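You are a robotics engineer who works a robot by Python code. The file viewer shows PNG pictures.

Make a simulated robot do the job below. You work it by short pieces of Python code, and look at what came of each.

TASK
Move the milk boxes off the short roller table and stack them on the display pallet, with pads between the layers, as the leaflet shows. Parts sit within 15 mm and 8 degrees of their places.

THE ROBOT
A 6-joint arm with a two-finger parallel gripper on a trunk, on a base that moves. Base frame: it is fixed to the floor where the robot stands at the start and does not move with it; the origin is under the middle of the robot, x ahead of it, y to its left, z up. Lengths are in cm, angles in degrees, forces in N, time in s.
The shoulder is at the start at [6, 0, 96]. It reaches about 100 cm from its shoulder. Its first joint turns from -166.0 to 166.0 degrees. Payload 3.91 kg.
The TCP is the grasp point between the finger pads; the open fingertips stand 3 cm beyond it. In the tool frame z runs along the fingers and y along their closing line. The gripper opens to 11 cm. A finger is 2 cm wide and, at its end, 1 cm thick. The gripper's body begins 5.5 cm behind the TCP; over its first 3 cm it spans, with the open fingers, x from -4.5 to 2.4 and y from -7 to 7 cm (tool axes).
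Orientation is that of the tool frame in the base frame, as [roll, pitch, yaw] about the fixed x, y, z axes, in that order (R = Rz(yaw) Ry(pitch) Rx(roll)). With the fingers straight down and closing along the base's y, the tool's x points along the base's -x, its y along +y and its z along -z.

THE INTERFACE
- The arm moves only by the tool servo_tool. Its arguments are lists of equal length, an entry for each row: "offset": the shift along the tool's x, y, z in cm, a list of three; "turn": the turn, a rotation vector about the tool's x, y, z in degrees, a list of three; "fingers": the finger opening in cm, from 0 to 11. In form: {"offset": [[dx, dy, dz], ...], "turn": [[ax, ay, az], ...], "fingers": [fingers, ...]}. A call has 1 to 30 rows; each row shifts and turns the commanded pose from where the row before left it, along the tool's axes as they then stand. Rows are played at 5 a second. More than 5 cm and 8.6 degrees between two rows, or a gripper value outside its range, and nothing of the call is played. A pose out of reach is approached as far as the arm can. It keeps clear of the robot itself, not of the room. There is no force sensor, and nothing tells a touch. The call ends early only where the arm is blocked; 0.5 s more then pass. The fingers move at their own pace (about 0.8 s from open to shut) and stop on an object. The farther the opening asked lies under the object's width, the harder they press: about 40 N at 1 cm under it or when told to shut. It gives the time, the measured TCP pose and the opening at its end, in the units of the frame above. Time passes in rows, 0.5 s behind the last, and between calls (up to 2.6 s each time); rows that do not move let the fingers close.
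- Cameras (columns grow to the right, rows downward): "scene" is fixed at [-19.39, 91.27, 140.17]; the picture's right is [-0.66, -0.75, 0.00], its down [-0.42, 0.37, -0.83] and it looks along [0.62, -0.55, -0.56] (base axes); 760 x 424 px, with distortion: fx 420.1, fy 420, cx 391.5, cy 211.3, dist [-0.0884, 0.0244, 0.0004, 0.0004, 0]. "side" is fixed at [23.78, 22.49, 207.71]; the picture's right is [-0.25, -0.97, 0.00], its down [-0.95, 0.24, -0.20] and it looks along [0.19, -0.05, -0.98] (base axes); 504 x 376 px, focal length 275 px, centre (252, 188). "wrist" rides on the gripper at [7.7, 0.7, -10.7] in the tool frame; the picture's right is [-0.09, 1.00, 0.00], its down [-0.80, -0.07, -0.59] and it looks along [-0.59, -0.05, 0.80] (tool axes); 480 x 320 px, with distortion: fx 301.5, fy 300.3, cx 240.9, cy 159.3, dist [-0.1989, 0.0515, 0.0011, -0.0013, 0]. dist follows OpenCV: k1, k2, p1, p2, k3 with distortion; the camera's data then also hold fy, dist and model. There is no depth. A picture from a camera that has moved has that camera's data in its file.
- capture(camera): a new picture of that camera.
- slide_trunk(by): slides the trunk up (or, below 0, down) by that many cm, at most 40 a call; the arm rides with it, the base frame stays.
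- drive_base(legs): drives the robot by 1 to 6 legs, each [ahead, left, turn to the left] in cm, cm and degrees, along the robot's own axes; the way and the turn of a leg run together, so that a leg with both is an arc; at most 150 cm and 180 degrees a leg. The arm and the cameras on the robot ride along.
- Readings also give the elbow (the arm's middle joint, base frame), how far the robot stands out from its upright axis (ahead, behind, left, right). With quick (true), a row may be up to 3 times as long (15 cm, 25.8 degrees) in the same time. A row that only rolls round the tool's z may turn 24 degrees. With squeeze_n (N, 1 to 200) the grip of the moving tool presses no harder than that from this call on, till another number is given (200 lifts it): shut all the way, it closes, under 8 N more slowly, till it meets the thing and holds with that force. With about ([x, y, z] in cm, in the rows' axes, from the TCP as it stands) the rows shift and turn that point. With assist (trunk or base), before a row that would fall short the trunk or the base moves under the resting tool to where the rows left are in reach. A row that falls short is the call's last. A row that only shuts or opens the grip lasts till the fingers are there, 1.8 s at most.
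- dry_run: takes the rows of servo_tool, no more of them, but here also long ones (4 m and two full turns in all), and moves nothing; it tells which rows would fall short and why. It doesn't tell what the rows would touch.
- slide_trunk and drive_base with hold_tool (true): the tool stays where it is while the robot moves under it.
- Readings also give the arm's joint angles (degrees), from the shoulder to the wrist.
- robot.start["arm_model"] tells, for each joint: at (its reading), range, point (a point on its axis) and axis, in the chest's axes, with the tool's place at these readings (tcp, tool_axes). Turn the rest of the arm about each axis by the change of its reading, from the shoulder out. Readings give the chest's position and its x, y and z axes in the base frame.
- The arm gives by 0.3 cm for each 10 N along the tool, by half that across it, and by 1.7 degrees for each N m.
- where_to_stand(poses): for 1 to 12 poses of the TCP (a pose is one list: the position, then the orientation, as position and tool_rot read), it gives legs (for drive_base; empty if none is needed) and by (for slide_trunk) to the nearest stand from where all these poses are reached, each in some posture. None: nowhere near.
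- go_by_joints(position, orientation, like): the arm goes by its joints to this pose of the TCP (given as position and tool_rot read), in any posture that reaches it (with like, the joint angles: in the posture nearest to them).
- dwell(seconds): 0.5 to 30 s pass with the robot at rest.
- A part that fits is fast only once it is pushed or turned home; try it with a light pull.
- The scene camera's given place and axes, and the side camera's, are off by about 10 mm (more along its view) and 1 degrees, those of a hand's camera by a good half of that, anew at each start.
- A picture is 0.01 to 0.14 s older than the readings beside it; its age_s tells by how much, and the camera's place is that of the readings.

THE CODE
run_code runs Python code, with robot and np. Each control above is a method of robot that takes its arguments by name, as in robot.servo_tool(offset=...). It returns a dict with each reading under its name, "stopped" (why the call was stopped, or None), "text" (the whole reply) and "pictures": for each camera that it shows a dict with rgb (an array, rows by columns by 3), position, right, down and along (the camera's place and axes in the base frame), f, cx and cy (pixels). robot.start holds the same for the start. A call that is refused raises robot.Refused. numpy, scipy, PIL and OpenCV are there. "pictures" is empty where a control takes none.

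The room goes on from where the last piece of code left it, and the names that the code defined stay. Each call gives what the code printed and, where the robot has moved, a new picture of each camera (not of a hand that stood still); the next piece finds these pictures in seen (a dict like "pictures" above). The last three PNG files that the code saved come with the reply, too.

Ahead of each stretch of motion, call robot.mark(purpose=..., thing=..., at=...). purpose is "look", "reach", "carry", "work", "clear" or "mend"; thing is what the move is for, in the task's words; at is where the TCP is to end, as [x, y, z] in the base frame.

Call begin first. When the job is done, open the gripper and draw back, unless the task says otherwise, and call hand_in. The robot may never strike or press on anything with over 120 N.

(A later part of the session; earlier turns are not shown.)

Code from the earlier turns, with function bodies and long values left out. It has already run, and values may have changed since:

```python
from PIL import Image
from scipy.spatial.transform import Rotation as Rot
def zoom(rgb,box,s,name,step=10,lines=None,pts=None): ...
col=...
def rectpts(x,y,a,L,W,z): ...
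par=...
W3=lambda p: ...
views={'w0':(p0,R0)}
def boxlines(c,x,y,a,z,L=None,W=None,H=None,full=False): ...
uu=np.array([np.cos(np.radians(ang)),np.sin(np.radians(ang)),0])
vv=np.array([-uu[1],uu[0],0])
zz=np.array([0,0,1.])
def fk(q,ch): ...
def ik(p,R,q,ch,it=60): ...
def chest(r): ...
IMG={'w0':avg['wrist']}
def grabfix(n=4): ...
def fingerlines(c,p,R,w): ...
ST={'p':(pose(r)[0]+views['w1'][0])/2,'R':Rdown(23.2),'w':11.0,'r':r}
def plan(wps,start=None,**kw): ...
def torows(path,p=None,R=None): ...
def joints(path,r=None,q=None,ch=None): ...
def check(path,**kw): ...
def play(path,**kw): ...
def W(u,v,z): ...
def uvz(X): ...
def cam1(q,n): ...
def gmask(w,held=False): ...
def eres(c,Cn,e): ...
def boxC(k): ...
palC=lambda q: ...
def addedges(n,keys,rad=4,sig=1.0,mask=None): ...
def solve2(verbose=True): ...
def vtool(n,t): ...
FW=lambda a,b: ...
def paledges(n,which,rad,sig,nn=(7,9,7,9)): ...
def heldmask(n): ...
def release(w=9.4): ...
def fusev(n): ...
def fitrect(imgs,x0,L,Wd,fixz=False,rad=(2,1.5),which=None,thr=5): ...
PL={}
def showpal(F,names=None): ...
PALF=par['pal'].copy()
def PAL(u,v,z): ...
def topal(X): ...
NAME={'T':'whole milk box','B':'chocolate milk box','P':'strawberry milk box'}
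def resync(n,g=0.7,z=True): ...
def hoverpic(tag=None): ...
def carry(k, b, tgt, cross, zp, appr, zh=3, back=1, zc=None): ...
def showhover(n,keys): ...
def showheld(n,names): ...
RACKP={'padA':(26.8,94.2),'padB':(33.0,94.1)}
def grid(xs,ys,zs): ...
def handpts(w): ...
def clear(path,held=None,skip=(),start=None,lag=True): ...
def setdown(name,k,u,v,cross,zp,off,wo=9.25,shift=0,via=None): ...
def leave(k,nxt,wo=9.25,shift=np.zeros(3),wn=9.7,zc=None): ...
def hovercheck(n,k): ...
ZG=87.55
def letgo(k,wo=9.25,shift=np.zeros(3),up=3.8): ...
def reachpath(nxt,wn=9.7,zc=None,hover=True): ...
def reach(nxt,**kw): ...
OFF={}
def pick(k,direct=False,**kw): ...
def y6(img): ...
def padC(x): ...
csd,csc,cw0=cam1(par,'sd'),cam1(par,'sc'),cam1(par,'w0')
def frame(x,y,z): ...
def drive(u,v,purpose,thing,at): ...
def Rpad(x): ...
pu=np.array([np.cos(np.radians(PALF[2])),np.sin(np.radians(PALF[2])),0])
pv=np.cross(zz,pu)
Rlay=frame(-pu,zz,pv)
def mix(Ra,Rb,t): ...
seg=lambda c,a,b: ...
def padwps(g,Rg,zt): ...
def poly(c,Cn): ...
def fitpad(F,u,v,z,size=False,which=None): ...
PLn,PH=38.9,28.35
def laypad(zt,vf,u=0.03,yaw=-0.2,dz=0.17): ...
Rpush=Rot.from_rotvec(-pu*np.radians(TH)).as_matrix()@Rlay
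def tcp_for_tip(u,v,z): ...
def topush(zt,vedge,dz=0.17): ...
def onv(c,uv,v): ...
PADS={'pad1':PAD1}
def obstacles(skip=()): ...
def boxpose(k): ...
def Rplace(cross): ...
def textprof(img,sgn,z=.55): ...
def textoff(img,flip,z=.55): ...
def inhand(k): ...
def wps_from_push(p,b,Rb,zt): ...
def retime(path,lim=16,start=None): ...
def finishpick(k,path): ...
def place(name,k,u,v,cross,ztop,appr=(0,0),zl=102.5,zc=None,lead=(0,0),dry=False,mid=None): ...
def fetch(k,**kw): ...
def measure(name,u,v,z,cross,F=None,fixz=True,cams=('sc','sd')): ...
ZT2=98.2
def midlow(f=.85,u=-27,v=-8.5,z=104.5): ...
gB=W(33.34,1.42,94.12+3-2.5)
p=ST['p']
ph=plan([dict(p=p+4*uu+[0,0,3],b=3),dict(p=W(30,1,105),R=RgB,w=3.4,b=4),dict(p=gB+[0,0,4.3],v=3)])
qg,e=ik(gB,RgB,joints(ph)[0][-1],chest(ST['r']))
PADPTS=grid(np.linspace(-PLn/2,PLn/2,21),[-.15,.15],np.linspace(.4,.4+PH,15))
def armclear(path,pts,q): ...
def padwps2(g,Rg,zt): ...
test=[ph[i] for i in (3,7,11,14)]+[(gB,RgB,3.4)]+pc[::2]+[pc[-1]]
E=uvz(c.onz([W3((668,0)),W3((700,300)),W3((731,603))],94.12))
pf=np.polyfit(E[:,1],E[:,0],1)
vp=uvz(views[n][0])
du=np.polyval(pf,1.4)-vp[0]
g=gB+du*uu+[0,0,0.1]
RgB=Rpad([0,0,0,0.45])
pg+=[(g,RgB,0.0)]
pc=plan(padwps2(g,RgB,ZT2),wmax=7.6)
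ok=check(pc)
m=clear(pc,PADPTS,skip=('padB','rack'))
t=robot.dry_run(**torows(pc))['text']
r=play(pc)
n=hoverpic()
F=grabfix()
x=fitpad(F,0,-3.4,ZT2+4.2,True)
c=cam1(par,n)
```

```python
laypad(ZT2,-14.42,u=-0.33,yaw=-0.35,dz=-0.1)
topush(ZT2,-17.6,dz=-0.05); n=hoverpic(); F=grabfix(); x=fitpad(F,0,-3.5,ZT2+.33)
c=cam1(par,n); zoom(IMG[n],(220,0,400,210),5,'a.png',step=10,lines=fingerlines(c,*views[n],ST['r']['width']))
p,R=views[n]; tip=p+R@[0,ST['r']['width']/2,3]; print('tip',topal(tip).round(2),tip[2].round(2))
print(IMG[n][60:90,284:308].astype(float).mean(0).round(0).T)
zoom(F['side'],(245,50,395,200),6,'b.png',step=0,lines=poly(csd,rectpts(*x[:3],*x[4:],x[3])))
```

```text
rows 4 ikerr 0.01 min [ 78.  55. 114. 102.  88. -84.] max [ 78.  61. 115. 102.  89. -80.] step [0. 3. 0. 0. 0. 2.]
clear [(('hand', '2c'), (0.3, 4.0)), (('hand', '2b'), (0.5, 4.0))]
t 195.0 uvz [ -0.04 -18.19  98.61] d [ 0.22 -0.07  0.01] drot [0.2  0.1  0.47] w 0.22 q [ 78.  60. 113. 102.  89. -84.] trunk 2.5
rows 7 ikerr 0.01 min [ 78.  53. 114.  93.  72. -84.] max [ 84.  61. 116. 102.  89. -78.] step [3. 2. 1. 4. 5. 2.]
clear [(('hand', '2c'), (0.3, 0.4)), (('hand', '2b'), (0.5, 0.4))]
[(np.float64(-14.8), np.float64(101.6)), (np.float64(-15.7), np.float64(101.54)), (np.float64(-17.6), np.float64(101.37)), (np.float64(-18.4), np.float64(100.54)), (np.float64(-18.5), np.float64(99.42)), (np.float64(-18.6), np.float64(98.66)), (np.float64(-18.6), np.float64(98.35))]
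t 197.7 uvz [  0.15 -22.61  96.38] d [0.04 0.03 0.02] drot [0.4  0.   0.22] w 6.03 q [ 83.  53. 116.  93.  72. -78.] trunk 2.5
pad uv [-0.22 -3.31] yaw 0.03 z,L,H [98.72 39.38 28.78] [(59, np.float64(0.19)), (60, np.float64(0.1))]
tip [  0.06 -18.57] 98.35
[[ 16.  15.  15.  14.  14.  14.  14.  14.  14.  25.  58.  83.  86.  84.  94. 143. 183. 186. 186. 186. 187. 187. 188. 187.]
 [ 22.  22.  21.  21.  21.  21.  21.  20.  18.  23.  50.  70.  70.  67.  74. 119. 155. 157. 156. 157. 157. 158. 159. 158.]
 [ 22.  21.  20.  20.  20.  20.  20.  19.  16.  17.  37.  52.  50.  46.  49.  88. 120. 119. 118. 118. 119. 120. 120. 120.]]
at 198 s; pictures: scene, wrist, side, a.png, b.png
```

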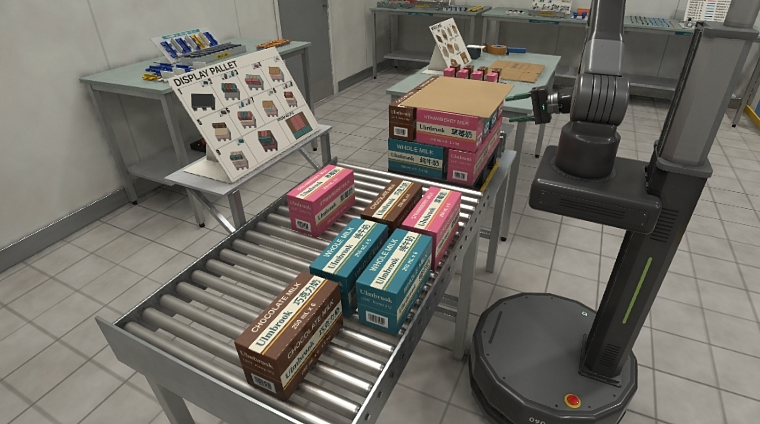

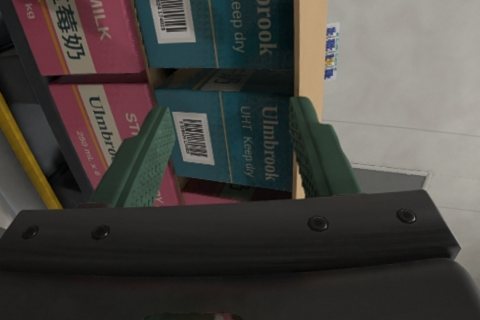

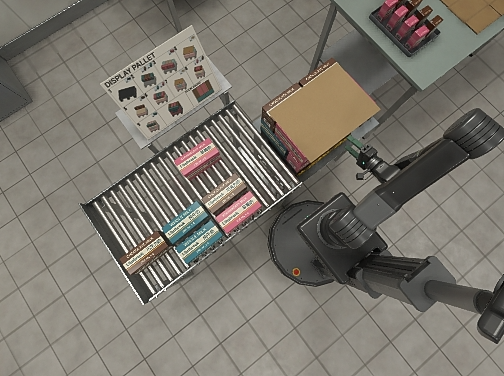

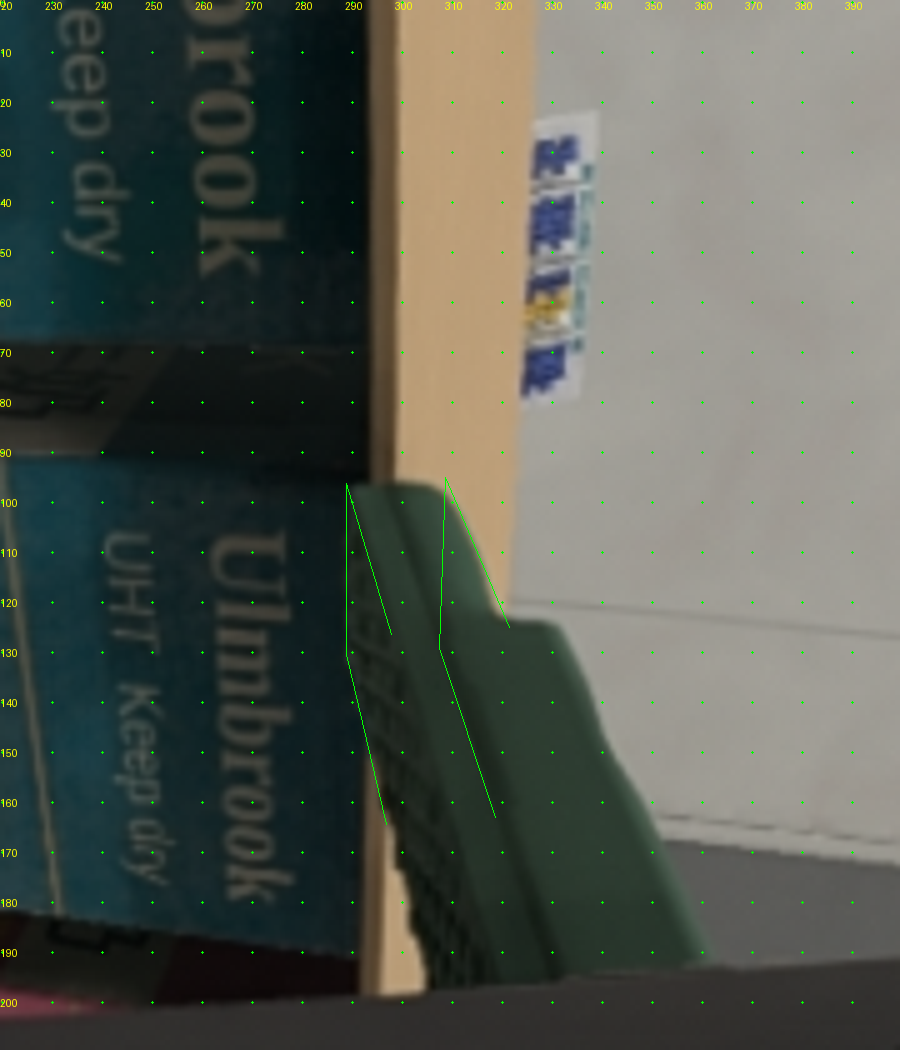

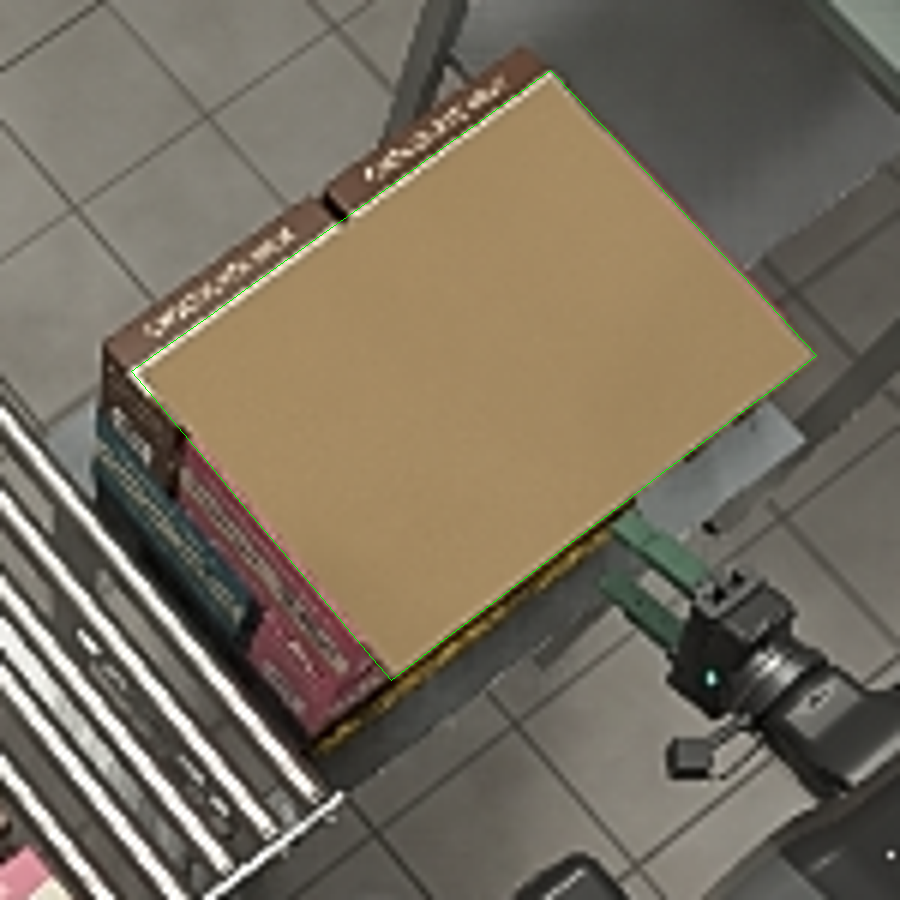

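```python
up=0.11; L=4.4
p=ST['p'].copy(); e=p+L*pv+up*zz-0.05*pu
path=plan([dict(p=p+0.8*pv+up*zz-0.05*pu,v=1.2),dict(p=e,v=1.3)]); check(path); clear(path)
robot.mark(purpose='work',thing='pad',at=e.tolist())
r=play(path); n=hoverpic(); F=grabfix(); x=fitpad(F,0,0,ZT2+.35)
c=cam1(par,n); zoom(IMG[n],(140,0,400,210),4,'a.png',step=10)
PAD2=np.r_[PAL(0,0,0)[:2],PALF[2],ZT2+.35]
zoom(F['side'],(255,50,395,175),8,'b.png',step=0,pts=csd.proj(rectpts(*PAD2[:3],PLn,PH,PAD2[3])))
zoom(F['scene'],(380,65,540,200),8,'c.png',step=0,pts=csc.proj(rectpts(*PAD2[:3],PLn,PH,PAD2[3])))
```

```text
rows 4 ikerr 0.01 min [ 76.  53. 115.  94.  71. -78.] max [ 82.  53. 116. 100.  72. -77.] step [2. 0. 0. 2. 1. 0.]
clear [(('hand', '2c'), (0.16, 4.0)), (('hand', '2b'), (0.26, 4.0))]
t 198.9 uvz [  0.04 -18.4   96.39] d [ 0.01 -0.17 -0.08] drot [0.3  0.   0.12] w 6.03 q [ 76.  53. 115. 100.  71. -77.] trunk 2.5
pad uv [-0.29 -0.18] yaw 0.03 z,L,H [98.8  39.33 28.35] [(58, np.float64(0.11)), (60, np.float64(0.1))]
at 199 s; pictures: scene, wrist, side, a.png, b.png, c.png
```

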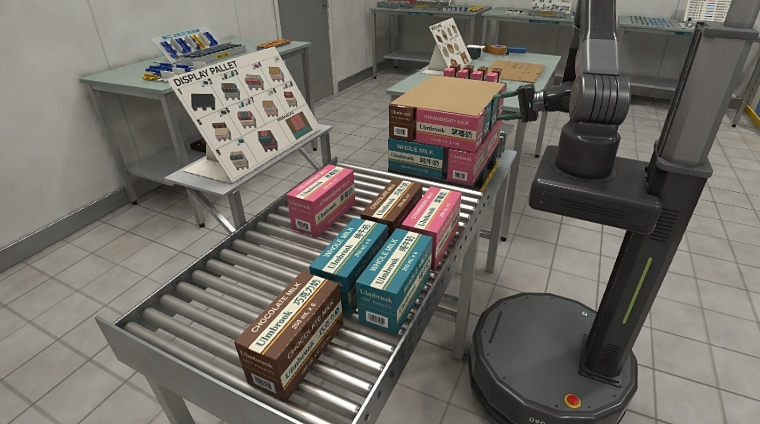

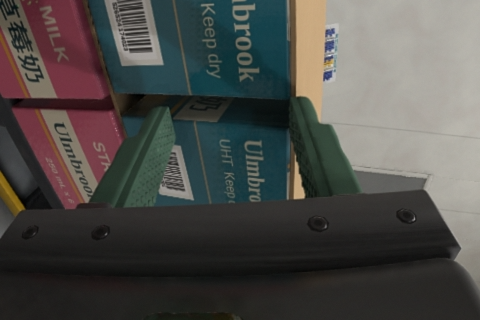

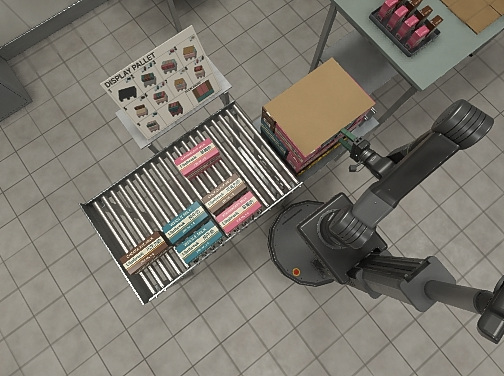

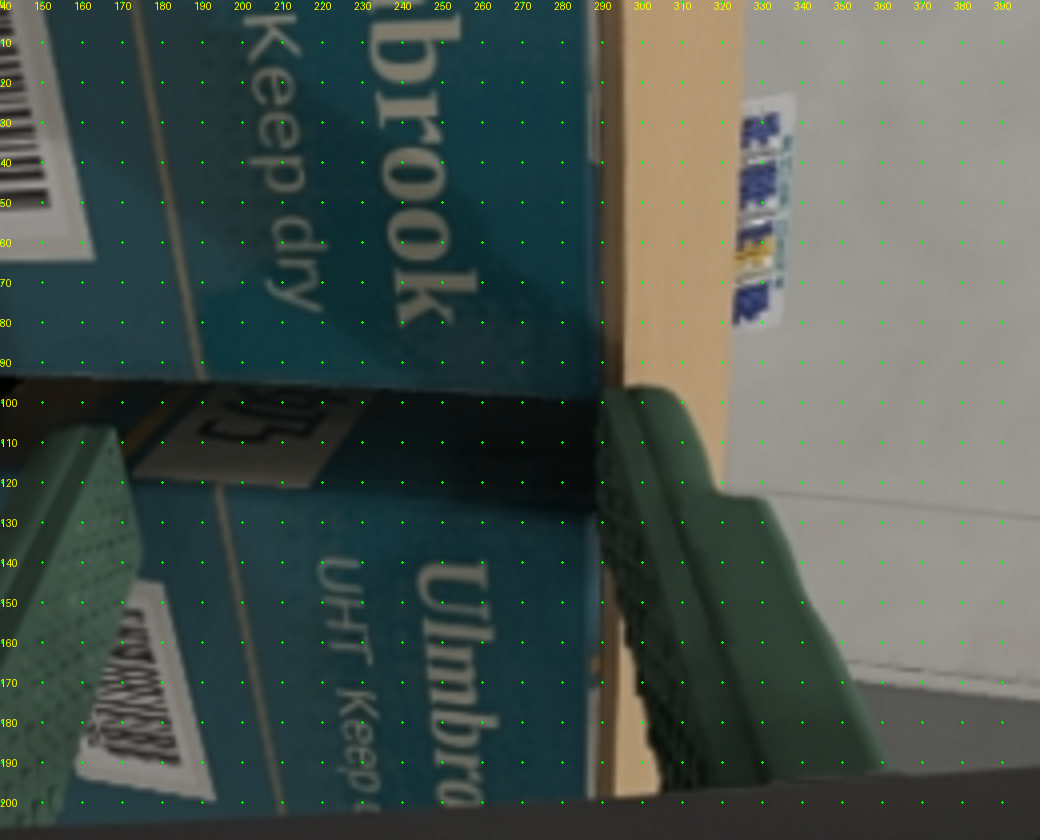

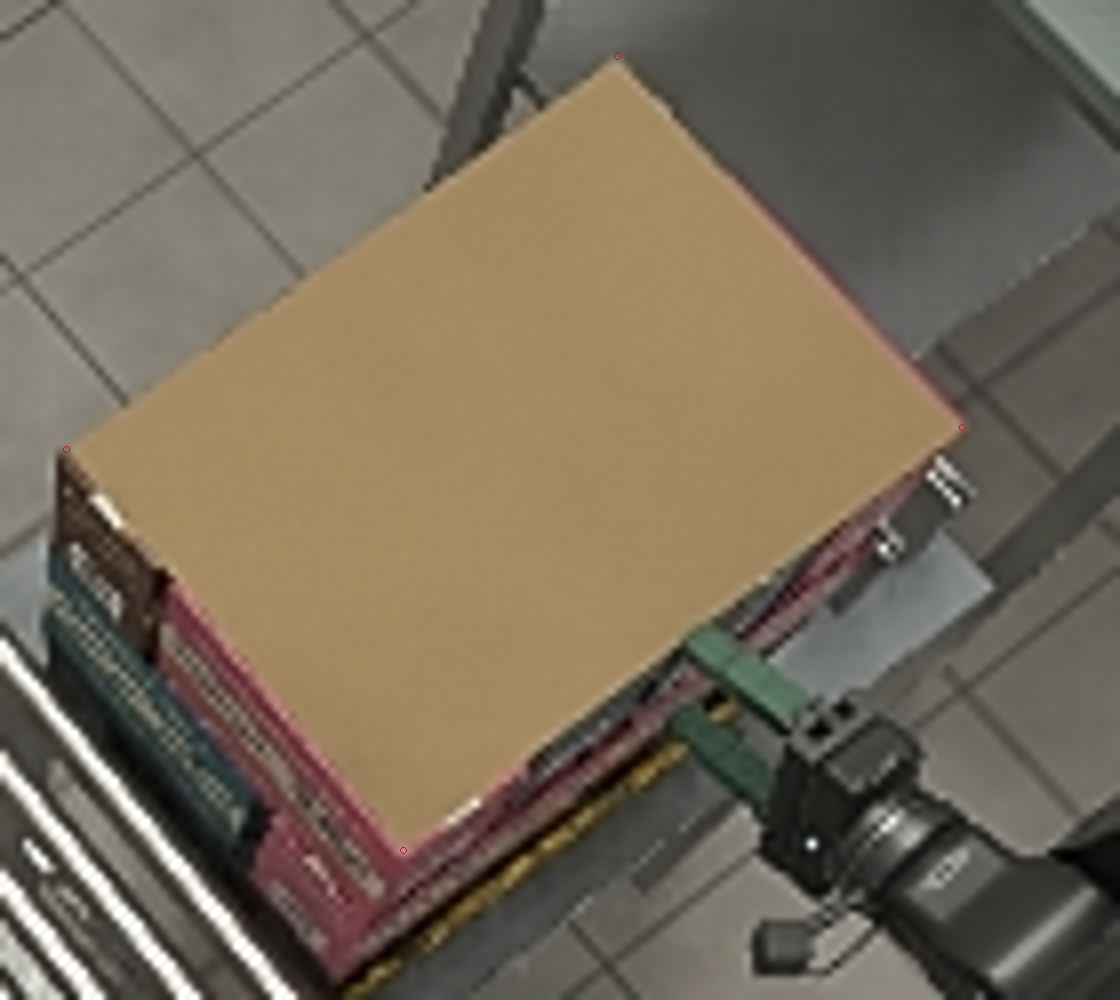

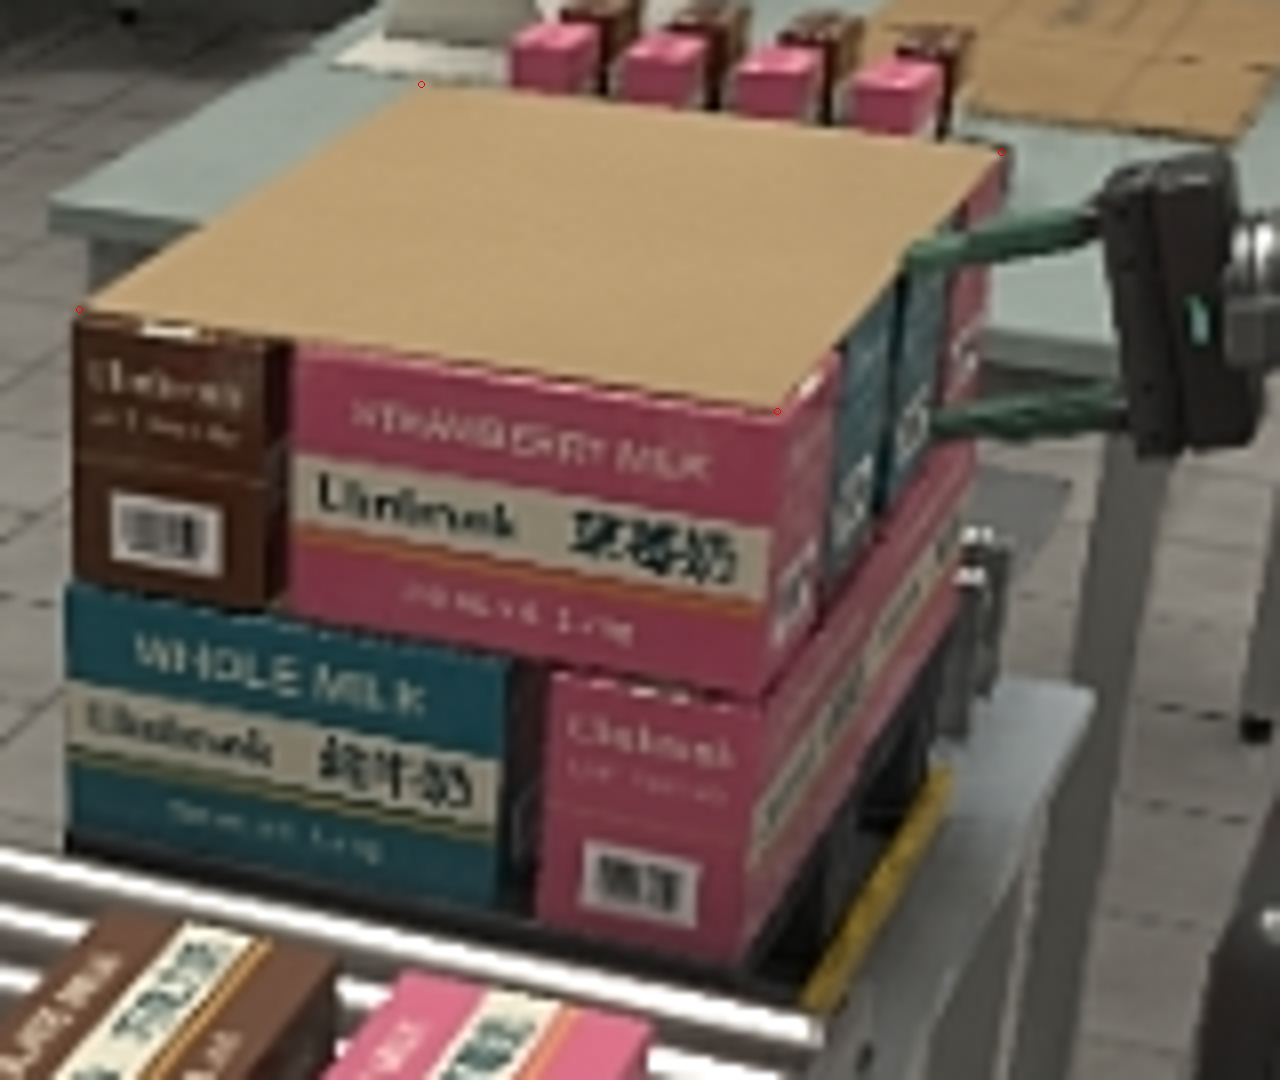

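```python
PADS['pad2']=PAD2; PAD2[3]=98.6; ZT3=109.6
FLIP=True
p=ST['p'].copy(); b,Rb=boxpose((2,1))
wps=[dict(p=p-2.5*pv+4*zz,v=3,b=2),dict(p=PAL(-1,-14,ZT2+12),R=mix(Rpush,Rb,.45),w=8,b=6),dict(p=PAL(-15,-3,ZT2+14),R=mix(Rpush,Rb,.93),b=7),dict(p=b+[0,0,100]+2*uu,R=Rb,w=9.8,b=4.5),dict(p=b+[0,0,92.3],v=3.2),dict(p=b+[0,0,ZG],v=2.2)]
path=retime(plan(wps),lim=18); ok=check(path); m=clear(path[2:],start=path[1]); print(joints(path)[0][::3].round(0))
assert ok and m>0.2
if len(path)<=29: finishpick((2,1),path)
else:
    path=retime(plan(wps[:-1]),lim=18); assert len(path)<=30
    robot.mark(purpose='reach',thing='chocolate milk box',at=(b+[0,0,ZG]).tolist())
    r=play(path); n=hoverpic(); showhover(n,[(2,0),(2,1)]); hovercheck(n,(2,1))
```

```text
rows 27 ikerr 0.01 min [-42.  13.  88.  -1.  37. -75.] max [ 79.  54. 117.  98.  71. 130.] step [ 9.  9.  4. 13.  9. 18.]
clear [(('hand', (2, 0)), (0.46, 25.0)), (('hand', (2, 1)), (0.57, 23.2))]
[[ 77.  51. 115.  98.  70. -75.]
 [ 71.  30. 115.  88.  56. -50.]
 [ 48.  15. 109.  55.  38.   2.]
 [ 24.  14. 105.  15.  40.  55.]
 [  4.  21.  96.   1.  59.  84.]
 [-14.  24.  99.  -1.  54. 103.]
 [-30.  32.  96.  -1.  52. 119.]
 [-40.  42.  89.  -0.  49. 128.]
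 [-42.  50.  88.  -0.  41. 130.]]
t 206.1 uvz [-55.08  -4.27  87.8 ] d [-0.07 -0.08  0.25] drot [-0.01  0.2   0.24] w 8.57 q [-42.  53.  89.   0.  38. 129.] trunk 2.5
in hand: off -0.32 score 0.89 (reading -0.06)
at 206 s; pictures: scene, wrist, side
```

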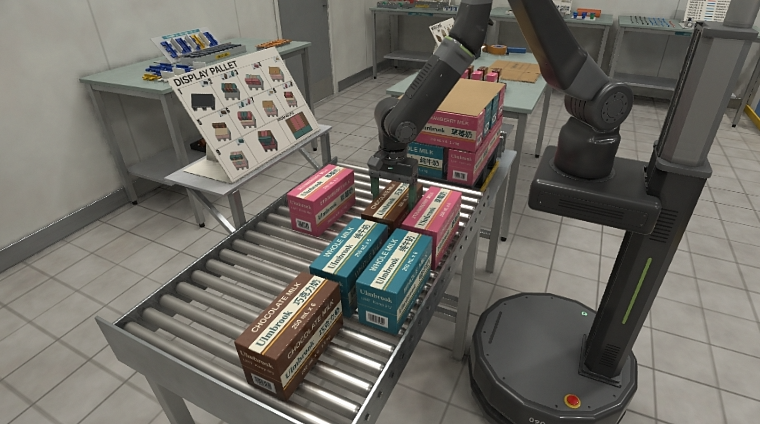

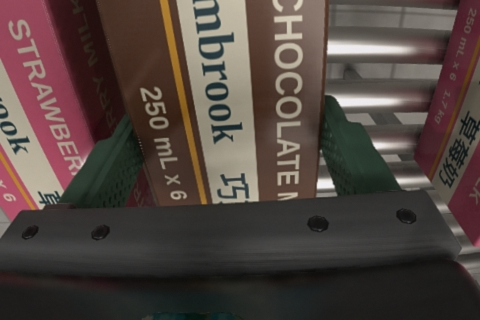

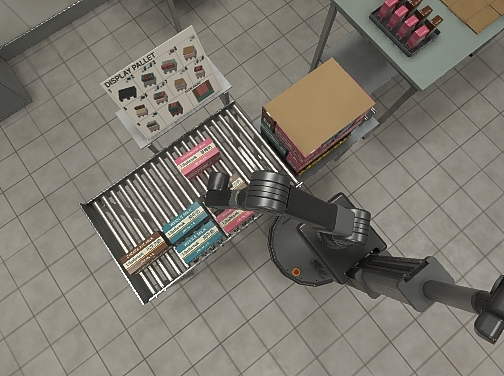

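```python
OFF[(2,1)]+=0.1
def mid3(u,v,f,z=115.5): return [dict(p=PAL(u,v,z),R=mix(ST['R'],Rplace(0),f),b=8)]
place('3d',(2,1),15.45,4.85,0,ZT3,zl=103.5,lead=(1,0),zc=115.5,mid=mid3(-36,0,.28))
n=hoverpic(); showheld(n,[])
letgo((2,1),9.8)
def reach3(k,wn=9.8,via=(-27,2)):
    p=ST['p']; b,Rb=boxpose(k); d=b-p; d[2]=0; d/=np.linalg.norm(d)
    return [dict(p=np.r_[(p+4*d)[:2],p[2]+2],b=4),dict(p=PAL(via[0],via[1],p[2]),R=mix(ST['R'],Rb,.6),w=wn,b=10),dict(p=b+[0,0,99]-1.5*d,R=Rb,w=wn,b=4.5),dict(p=b+[0,0,92.3],v=3.2),dict(p=b+[0,0,ZG],v=2.2)]
def fetch3(k,**kw):
    wps=reach3(k,**kw); path=retime(plan(wps)); assert check(path) and clear(path)>0.2
    if len(path)>29:
        robot.mark(purpose='reach',thing=NAME[col[k]],at=(boxpose(k)[0]+[0,0,ZG]).tolist())
        play(retime(plan(wps[:-1]))); path=plan(wps[-1:])
    finishpick(k,path)
    if FLIP: OFF[k]+=0.1
fetch3((2,3),wn=10,via=(-27,12))
F=measure('3d',15.45,4.85,ZT3,0,fixz=False)
def showpal(F,names=None):
    ims=[]
    for n,k,box,s in[('sc','scene',(370,35,540,195),5.25),('sd','side',(250,35,395,180),5.8)]:
        c=cam1(par,n); ims.append(zoom(F[k],box,s,None,step=0,lines=sum([boxlines(c,*PL[m]) for m in names],[])))
    im=Image.new('RGB',(1740,840)); im.paste(ims[0],(0,0)); im.paste(ims[1],(895,0)); im.save('b.png')
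showpal(F,['3d'])
```

```text
rows 24 ikerr 0.01 min [-41.  23.  43.   0.  39. 128.] max [ 35.  52.  89.   0.  87. 145.] step [6. 5. 7. 0. 5. 3.]
clear [(('hand', (2, 0)), (0.76, 0.0)), (('held', (1, 1)), (1.51, 0.0)), (('held', (2, 0)), (1.94, 3.4)), (('held', (1, 0)), (2.36, 2.4))]
clear [(('held', '2d'), (0.17, 3.0)), (('held', '2f'), (0.28, 3.0)), (('held', '2c'), (1.71, 3.0))]
t 211.2 uvz [ 15.58   5.03 110.38] d [0.21 0.21 0.43] drot [-0.    0.    0.32] w 8.57 q [ 34.  51.  46.   0.  82. 145.] trunk 2.5
clear [(('hand', '3d'), (0.57, 0.0))]
t 213.5 uvz [ 15.62   4.93 113.81] d [ 0.24  0.12 -0.14] drot [-0.1   0.1   0.32] w 9.79 q [ 34.  50.  43.   0.  87. 145.] trunk 2.5
rows 22 ikerr 0.01 min [-30.  37.  44.  -0.  63. 120.] max [ 34.  70.  65.   0.  87. 148.] step [5. 4. 5. 0. 2. 3.]
clear [(('hand', (2, 3)), (0.67, 20.4)), (('hand', '3d'), (1.49, 0.0))]
t 218.9 uvz [-55.2   17.11  87.66] d [-0.08 -0.04  0.11] drot [-0.2   0.    0.22] w 8.6 q [-30.  70.  46.   0.  63. 121.] trunk 2.5
in hand: off -0.54 score 0.90 (reading -0.06)
3d uv [15.43  4.92] yaw 0.2 z 109.81 [('sc', 35, 0.18), ('sd', 32, 0.12)]
at 219 s; pictures: scene, wrist, side, a.png, b.png
```

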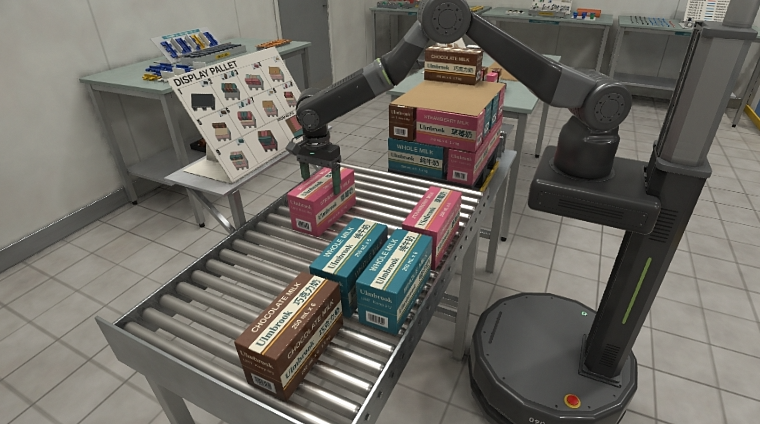

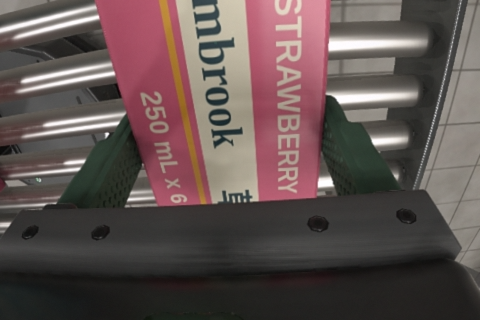

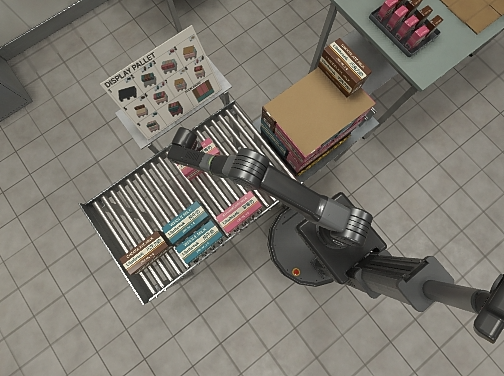

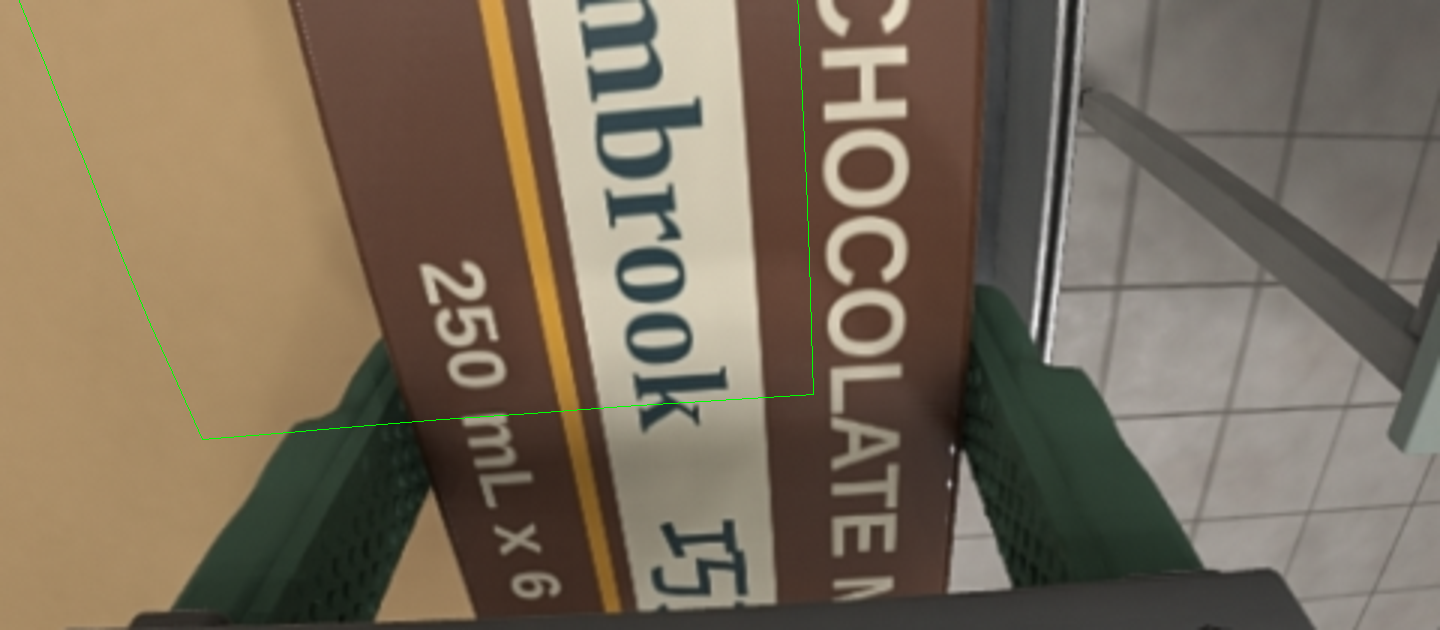

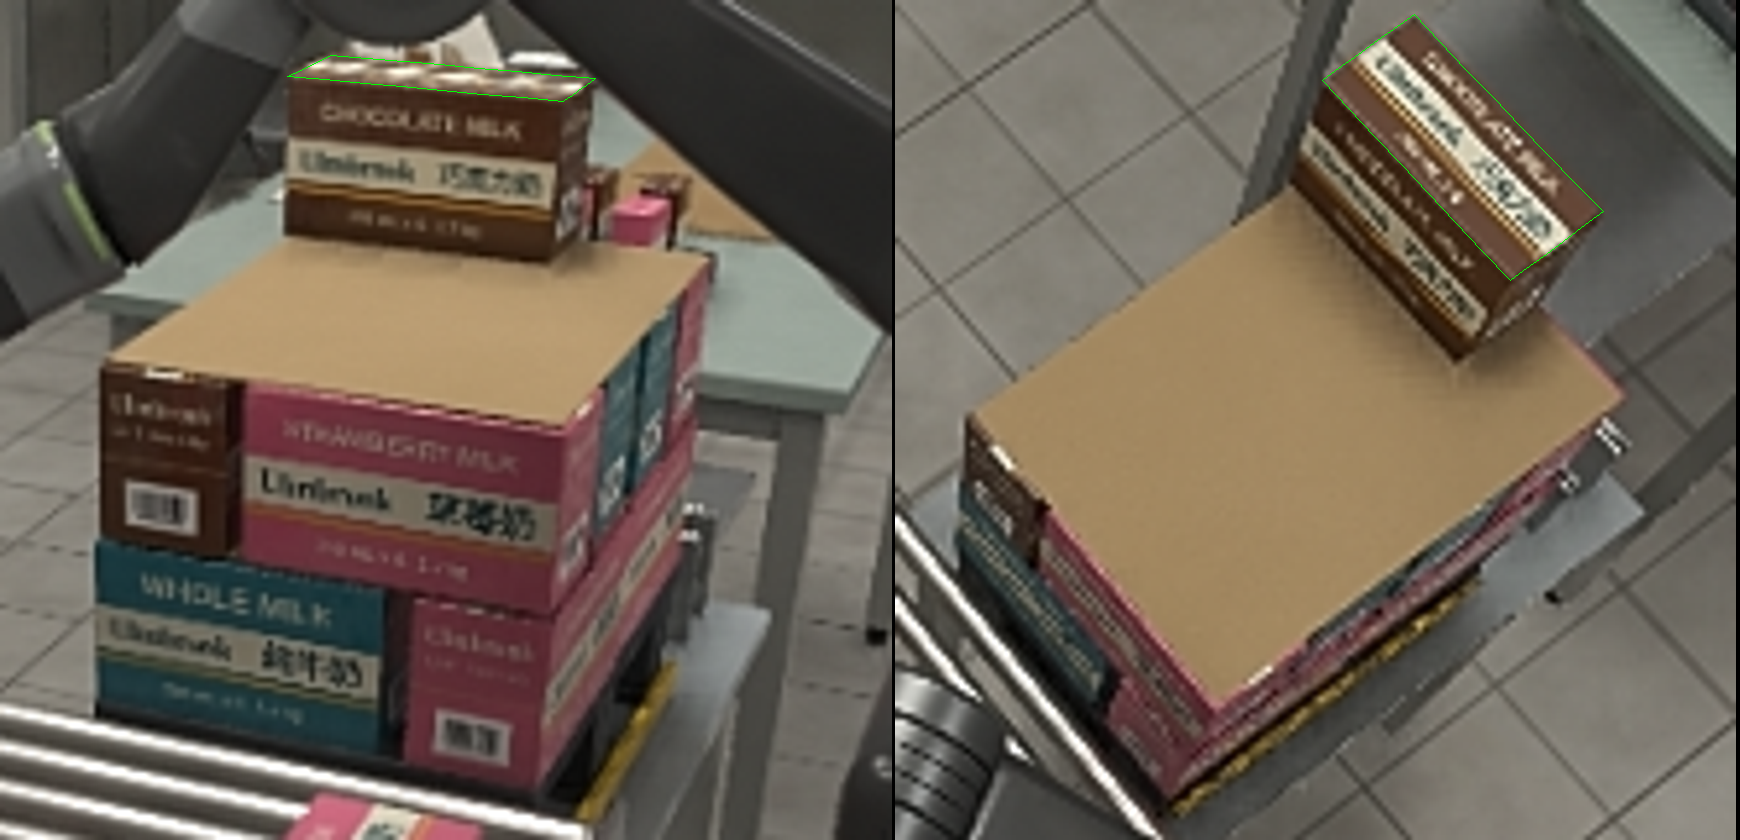

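```python
ZT3=109.65; PL['3d'][3]=ZT3
place('3c',(2,3),5.05,4.85,0,ZT3,appr=(-1.1,0),zl=103.5,lead=(1,-1),zc=115.8,mid=mid3(-36,11,.3)+[dict(p=PAL(-6,5.5,116),R=mix(ST['R'],Rplace(0),.9),b=4)])
n=hoverpic(); showheld(n,['3d'])
letgo((2,3),9.25)
fetch3((2,0),wn=10,via=(-29,-3))
F=measure('3c',5.05,4.85,ZT3,0,cams=('sd',)); measure('3d',15.45,4.85,ZT3,0,F,cams=('sd',)); showpal(F,['3d','3c'])
```

```text
rows 22 ikerr 0.01 min [-29.  33.  46.   0.  63. 120.] max [ 26.  69.  69.   0.  81. 155.] step [5. 5. 4. 0. 4. 4.]
clear [(('hand', '3d'), (1.42, 20.0)), (('held', '3d'), (2.36, 20.0))]
clear [(('held', '2c'), (0.28, 3.0)), (('held', '2f'), (0.33, 3.0)), (('hand', '3d'), (0.38, 3.0)), (('held', '2e'), (1.22, 3.0)), (('held', '2b'), (1.38, 3.0)), (('held', '3d'), (1.7, 3.0)), (('held', '2d'), (1.84, 3.0))]
t 223.7 uvz [  5.11   5.23 110.48] d [0.13 0.32 0.48] drot [ 0.2   0.2  -0.08] w 8.6 q [ 26.  43.  61.   0.  76. 154.] trunk 2.5
clear [(('hand', '3c'), (0.3, 1.8)), (('hand', '3d'), (0.43, 1.8))]
t 225.4 uvz [  5.     5.09 113.93] d [ 0.03  0.18 -0.07] drot [ 0.2   0.2  -0.08] w 9.31 q [ 26.  42.  58.   0.  81. 154.] trunk 2.5
rows 21 ikerr 0.01 min [-51.  20.  60.  -0.  28. 137.] max [ 25.  48. 104.   0.  80. 156.] step [6. 4. 6. 0. 4. 4.]
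clear [(('hand', (2, 0)), (0.67, 19.2)), (('hand', '3c'), (1.44, 0.0)), (('hand', '3d'), (1.55, 0.0))]
t 230.7 uvz [-55.18 -14.96  87.62] d [-0.26 -0.08  0.07] drot [-0.2   0.09  0.33] w 8.57 q [-51.  48. 103.   0.  28. 140.] trunk 2.5
in hand: off -0.70 score 0.92 (reading -0.21)
3c uv [5.23 4.88] yaw 0.0 z 109.65 [('sd', 40, 0.1)]
3d uv [15.54  4.88] yaw 0.4 z 109.65 [('sd', 33, 0.1)]
at 231 s; pictures: scene, wrist, side, a.png, b.png
```

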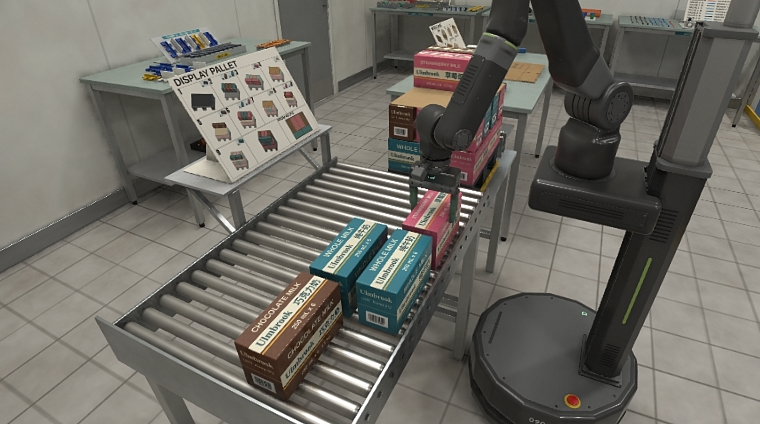

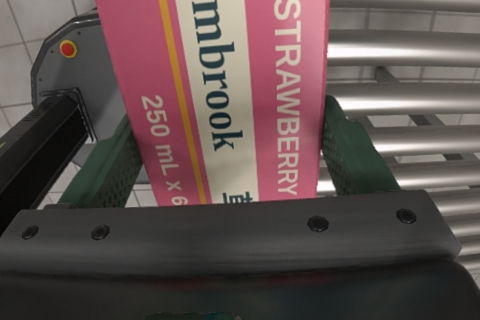

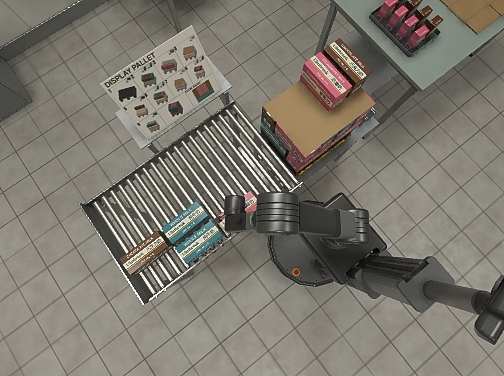

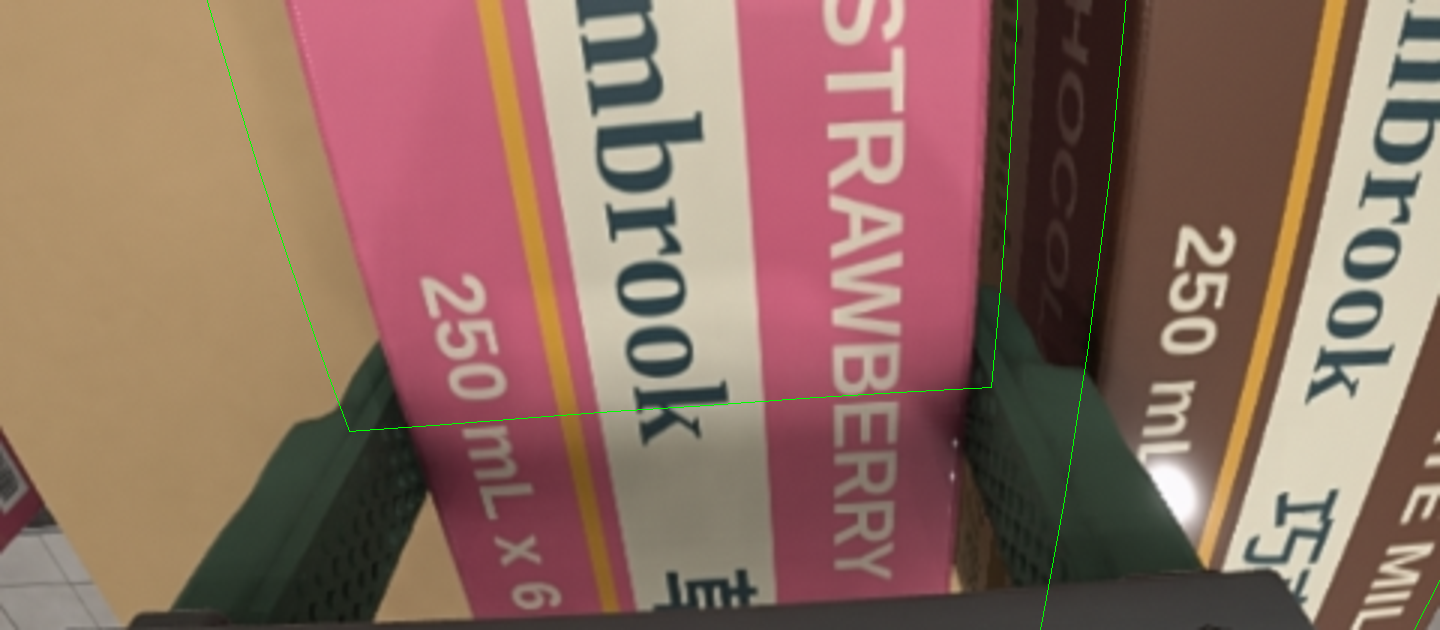

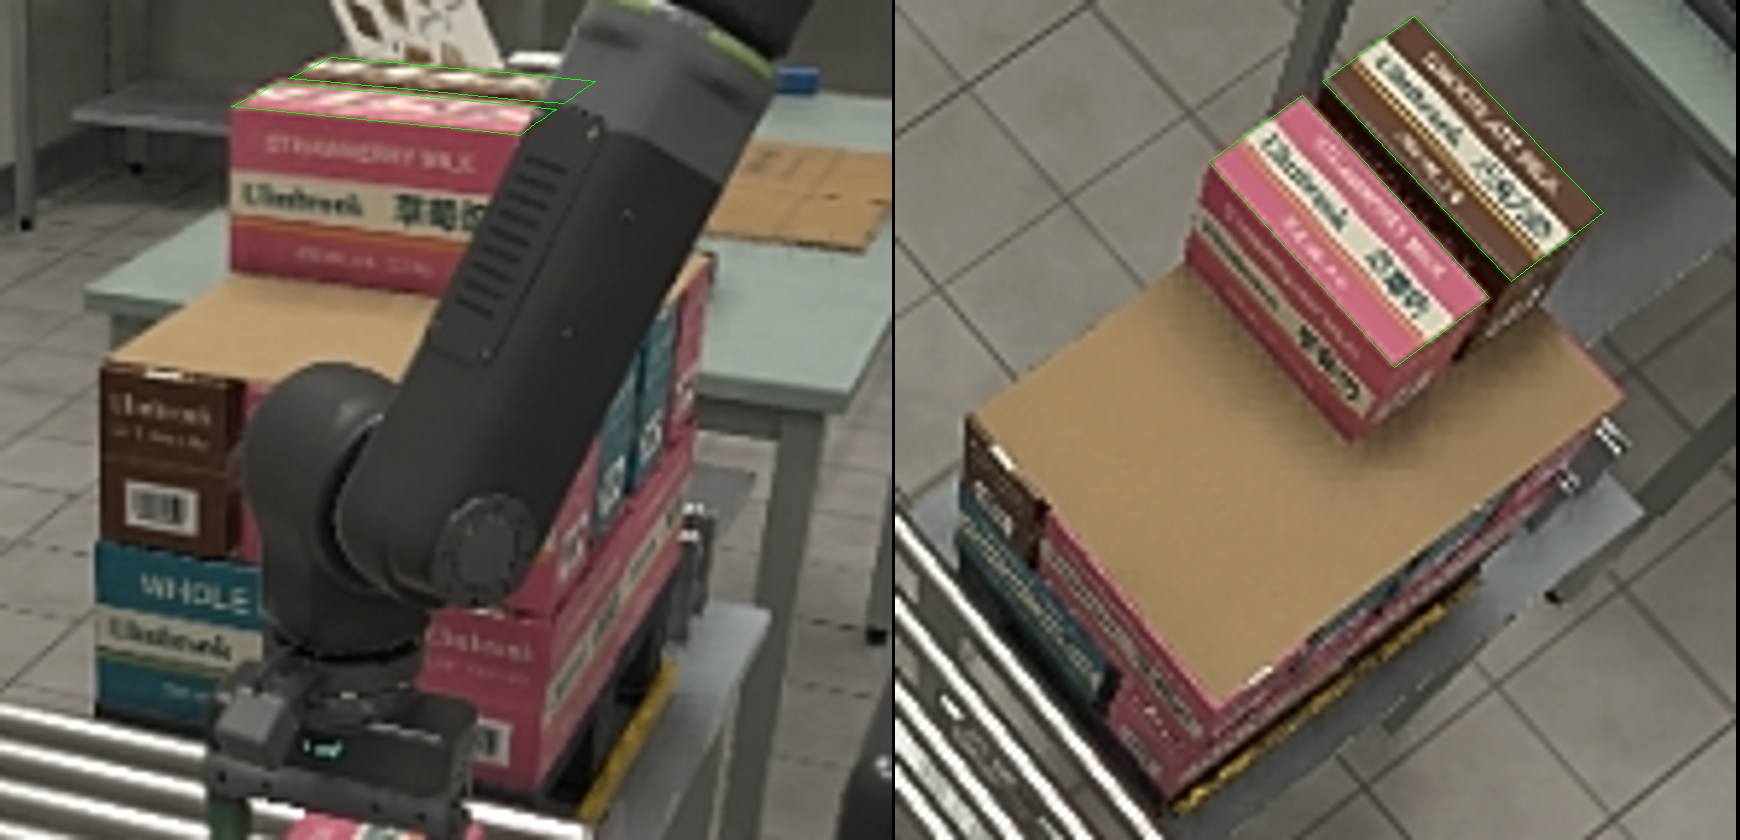

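```python
place('3b',(2,0),-5.25,4.85,0,ZT3,appr=(-1.1,0),zl=103.5,lead=(1,1),zc=115.8,mid=mid3(-39,-5,.3)+[dict(p=PAL(-15,3,116),R=mix(ST['R'],Rplace(0),.88),b=4)])
n=hoverpic(); showheld(n,['3c'])
letgo((2,0),9.25,up=6)
n=drive(-40,-49.8,'reach','chocolate milk box',boxpose((0,1))[0]+[0,0,ZG])
c=cam1(par,n); zoom(IMG[n],(0,0,480,210),3,'c.png',step=0,lines=sum([boxlines(c,*PL[m]) for m in ['3b','3c']],[])+poly(c,rectpts(*PAD2[:3],PLn,PH,PAD2[3])))
```

```text
rows 21 ikerr 0.01 min [-51.  19.  69.   0.  29. 137.] max [ 17.  46. 104.   0.  77. 164.] step [6. 5. 4. 0. 7. 4.]
clear [(('held', (1, 0)), (1.56, 2.4)), (('hand', '3c'), (1.56, 19.0))]
clear [(('held', '2e'), (0.34, 3.0)), (('held', '2b'), (0.39, 3.0)), (('hand', '3c'), (0.46, 3.0)), (('held', '2f'), (1.14, 3.0)), (('held', '2a'), (1.56, 3.0)), (('held', '2c'), (1.7, 3.0)), (('held', '3c'), (1.82, 2.6))]
t 235.3 uvz [ -5.32   5.12 110.46] d [0.   0.12 0.46] drot [0.3  0.2  0.02] w 8.58 q [ 16.  37.  71.   0.  71. 163.] trunk 2.5
clear [(('hand', '3b'), (0.3, 1.6)), (('hand', '3c'), (0.49, 0.0))]
t 237.1 uvz [ -5.29   5.12 116.35] d [0.04 0.12 0.15] drot [0.1  0.2  0.12] w 9.28 q [ 16.  34.  66.   0.  80. 163.] trunk 2.5
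[2.23, 13.51, 0.0]
None base [-40.21 -49.98   0.  ] 23.6 pred [-19.45   7.2  116.2 ] meas [-18.65   6.99 116.31] rot [ 0.2  -0.09 -0.09]
at 239 s; pictures: scene, wrist, side, a.png, c.png
```

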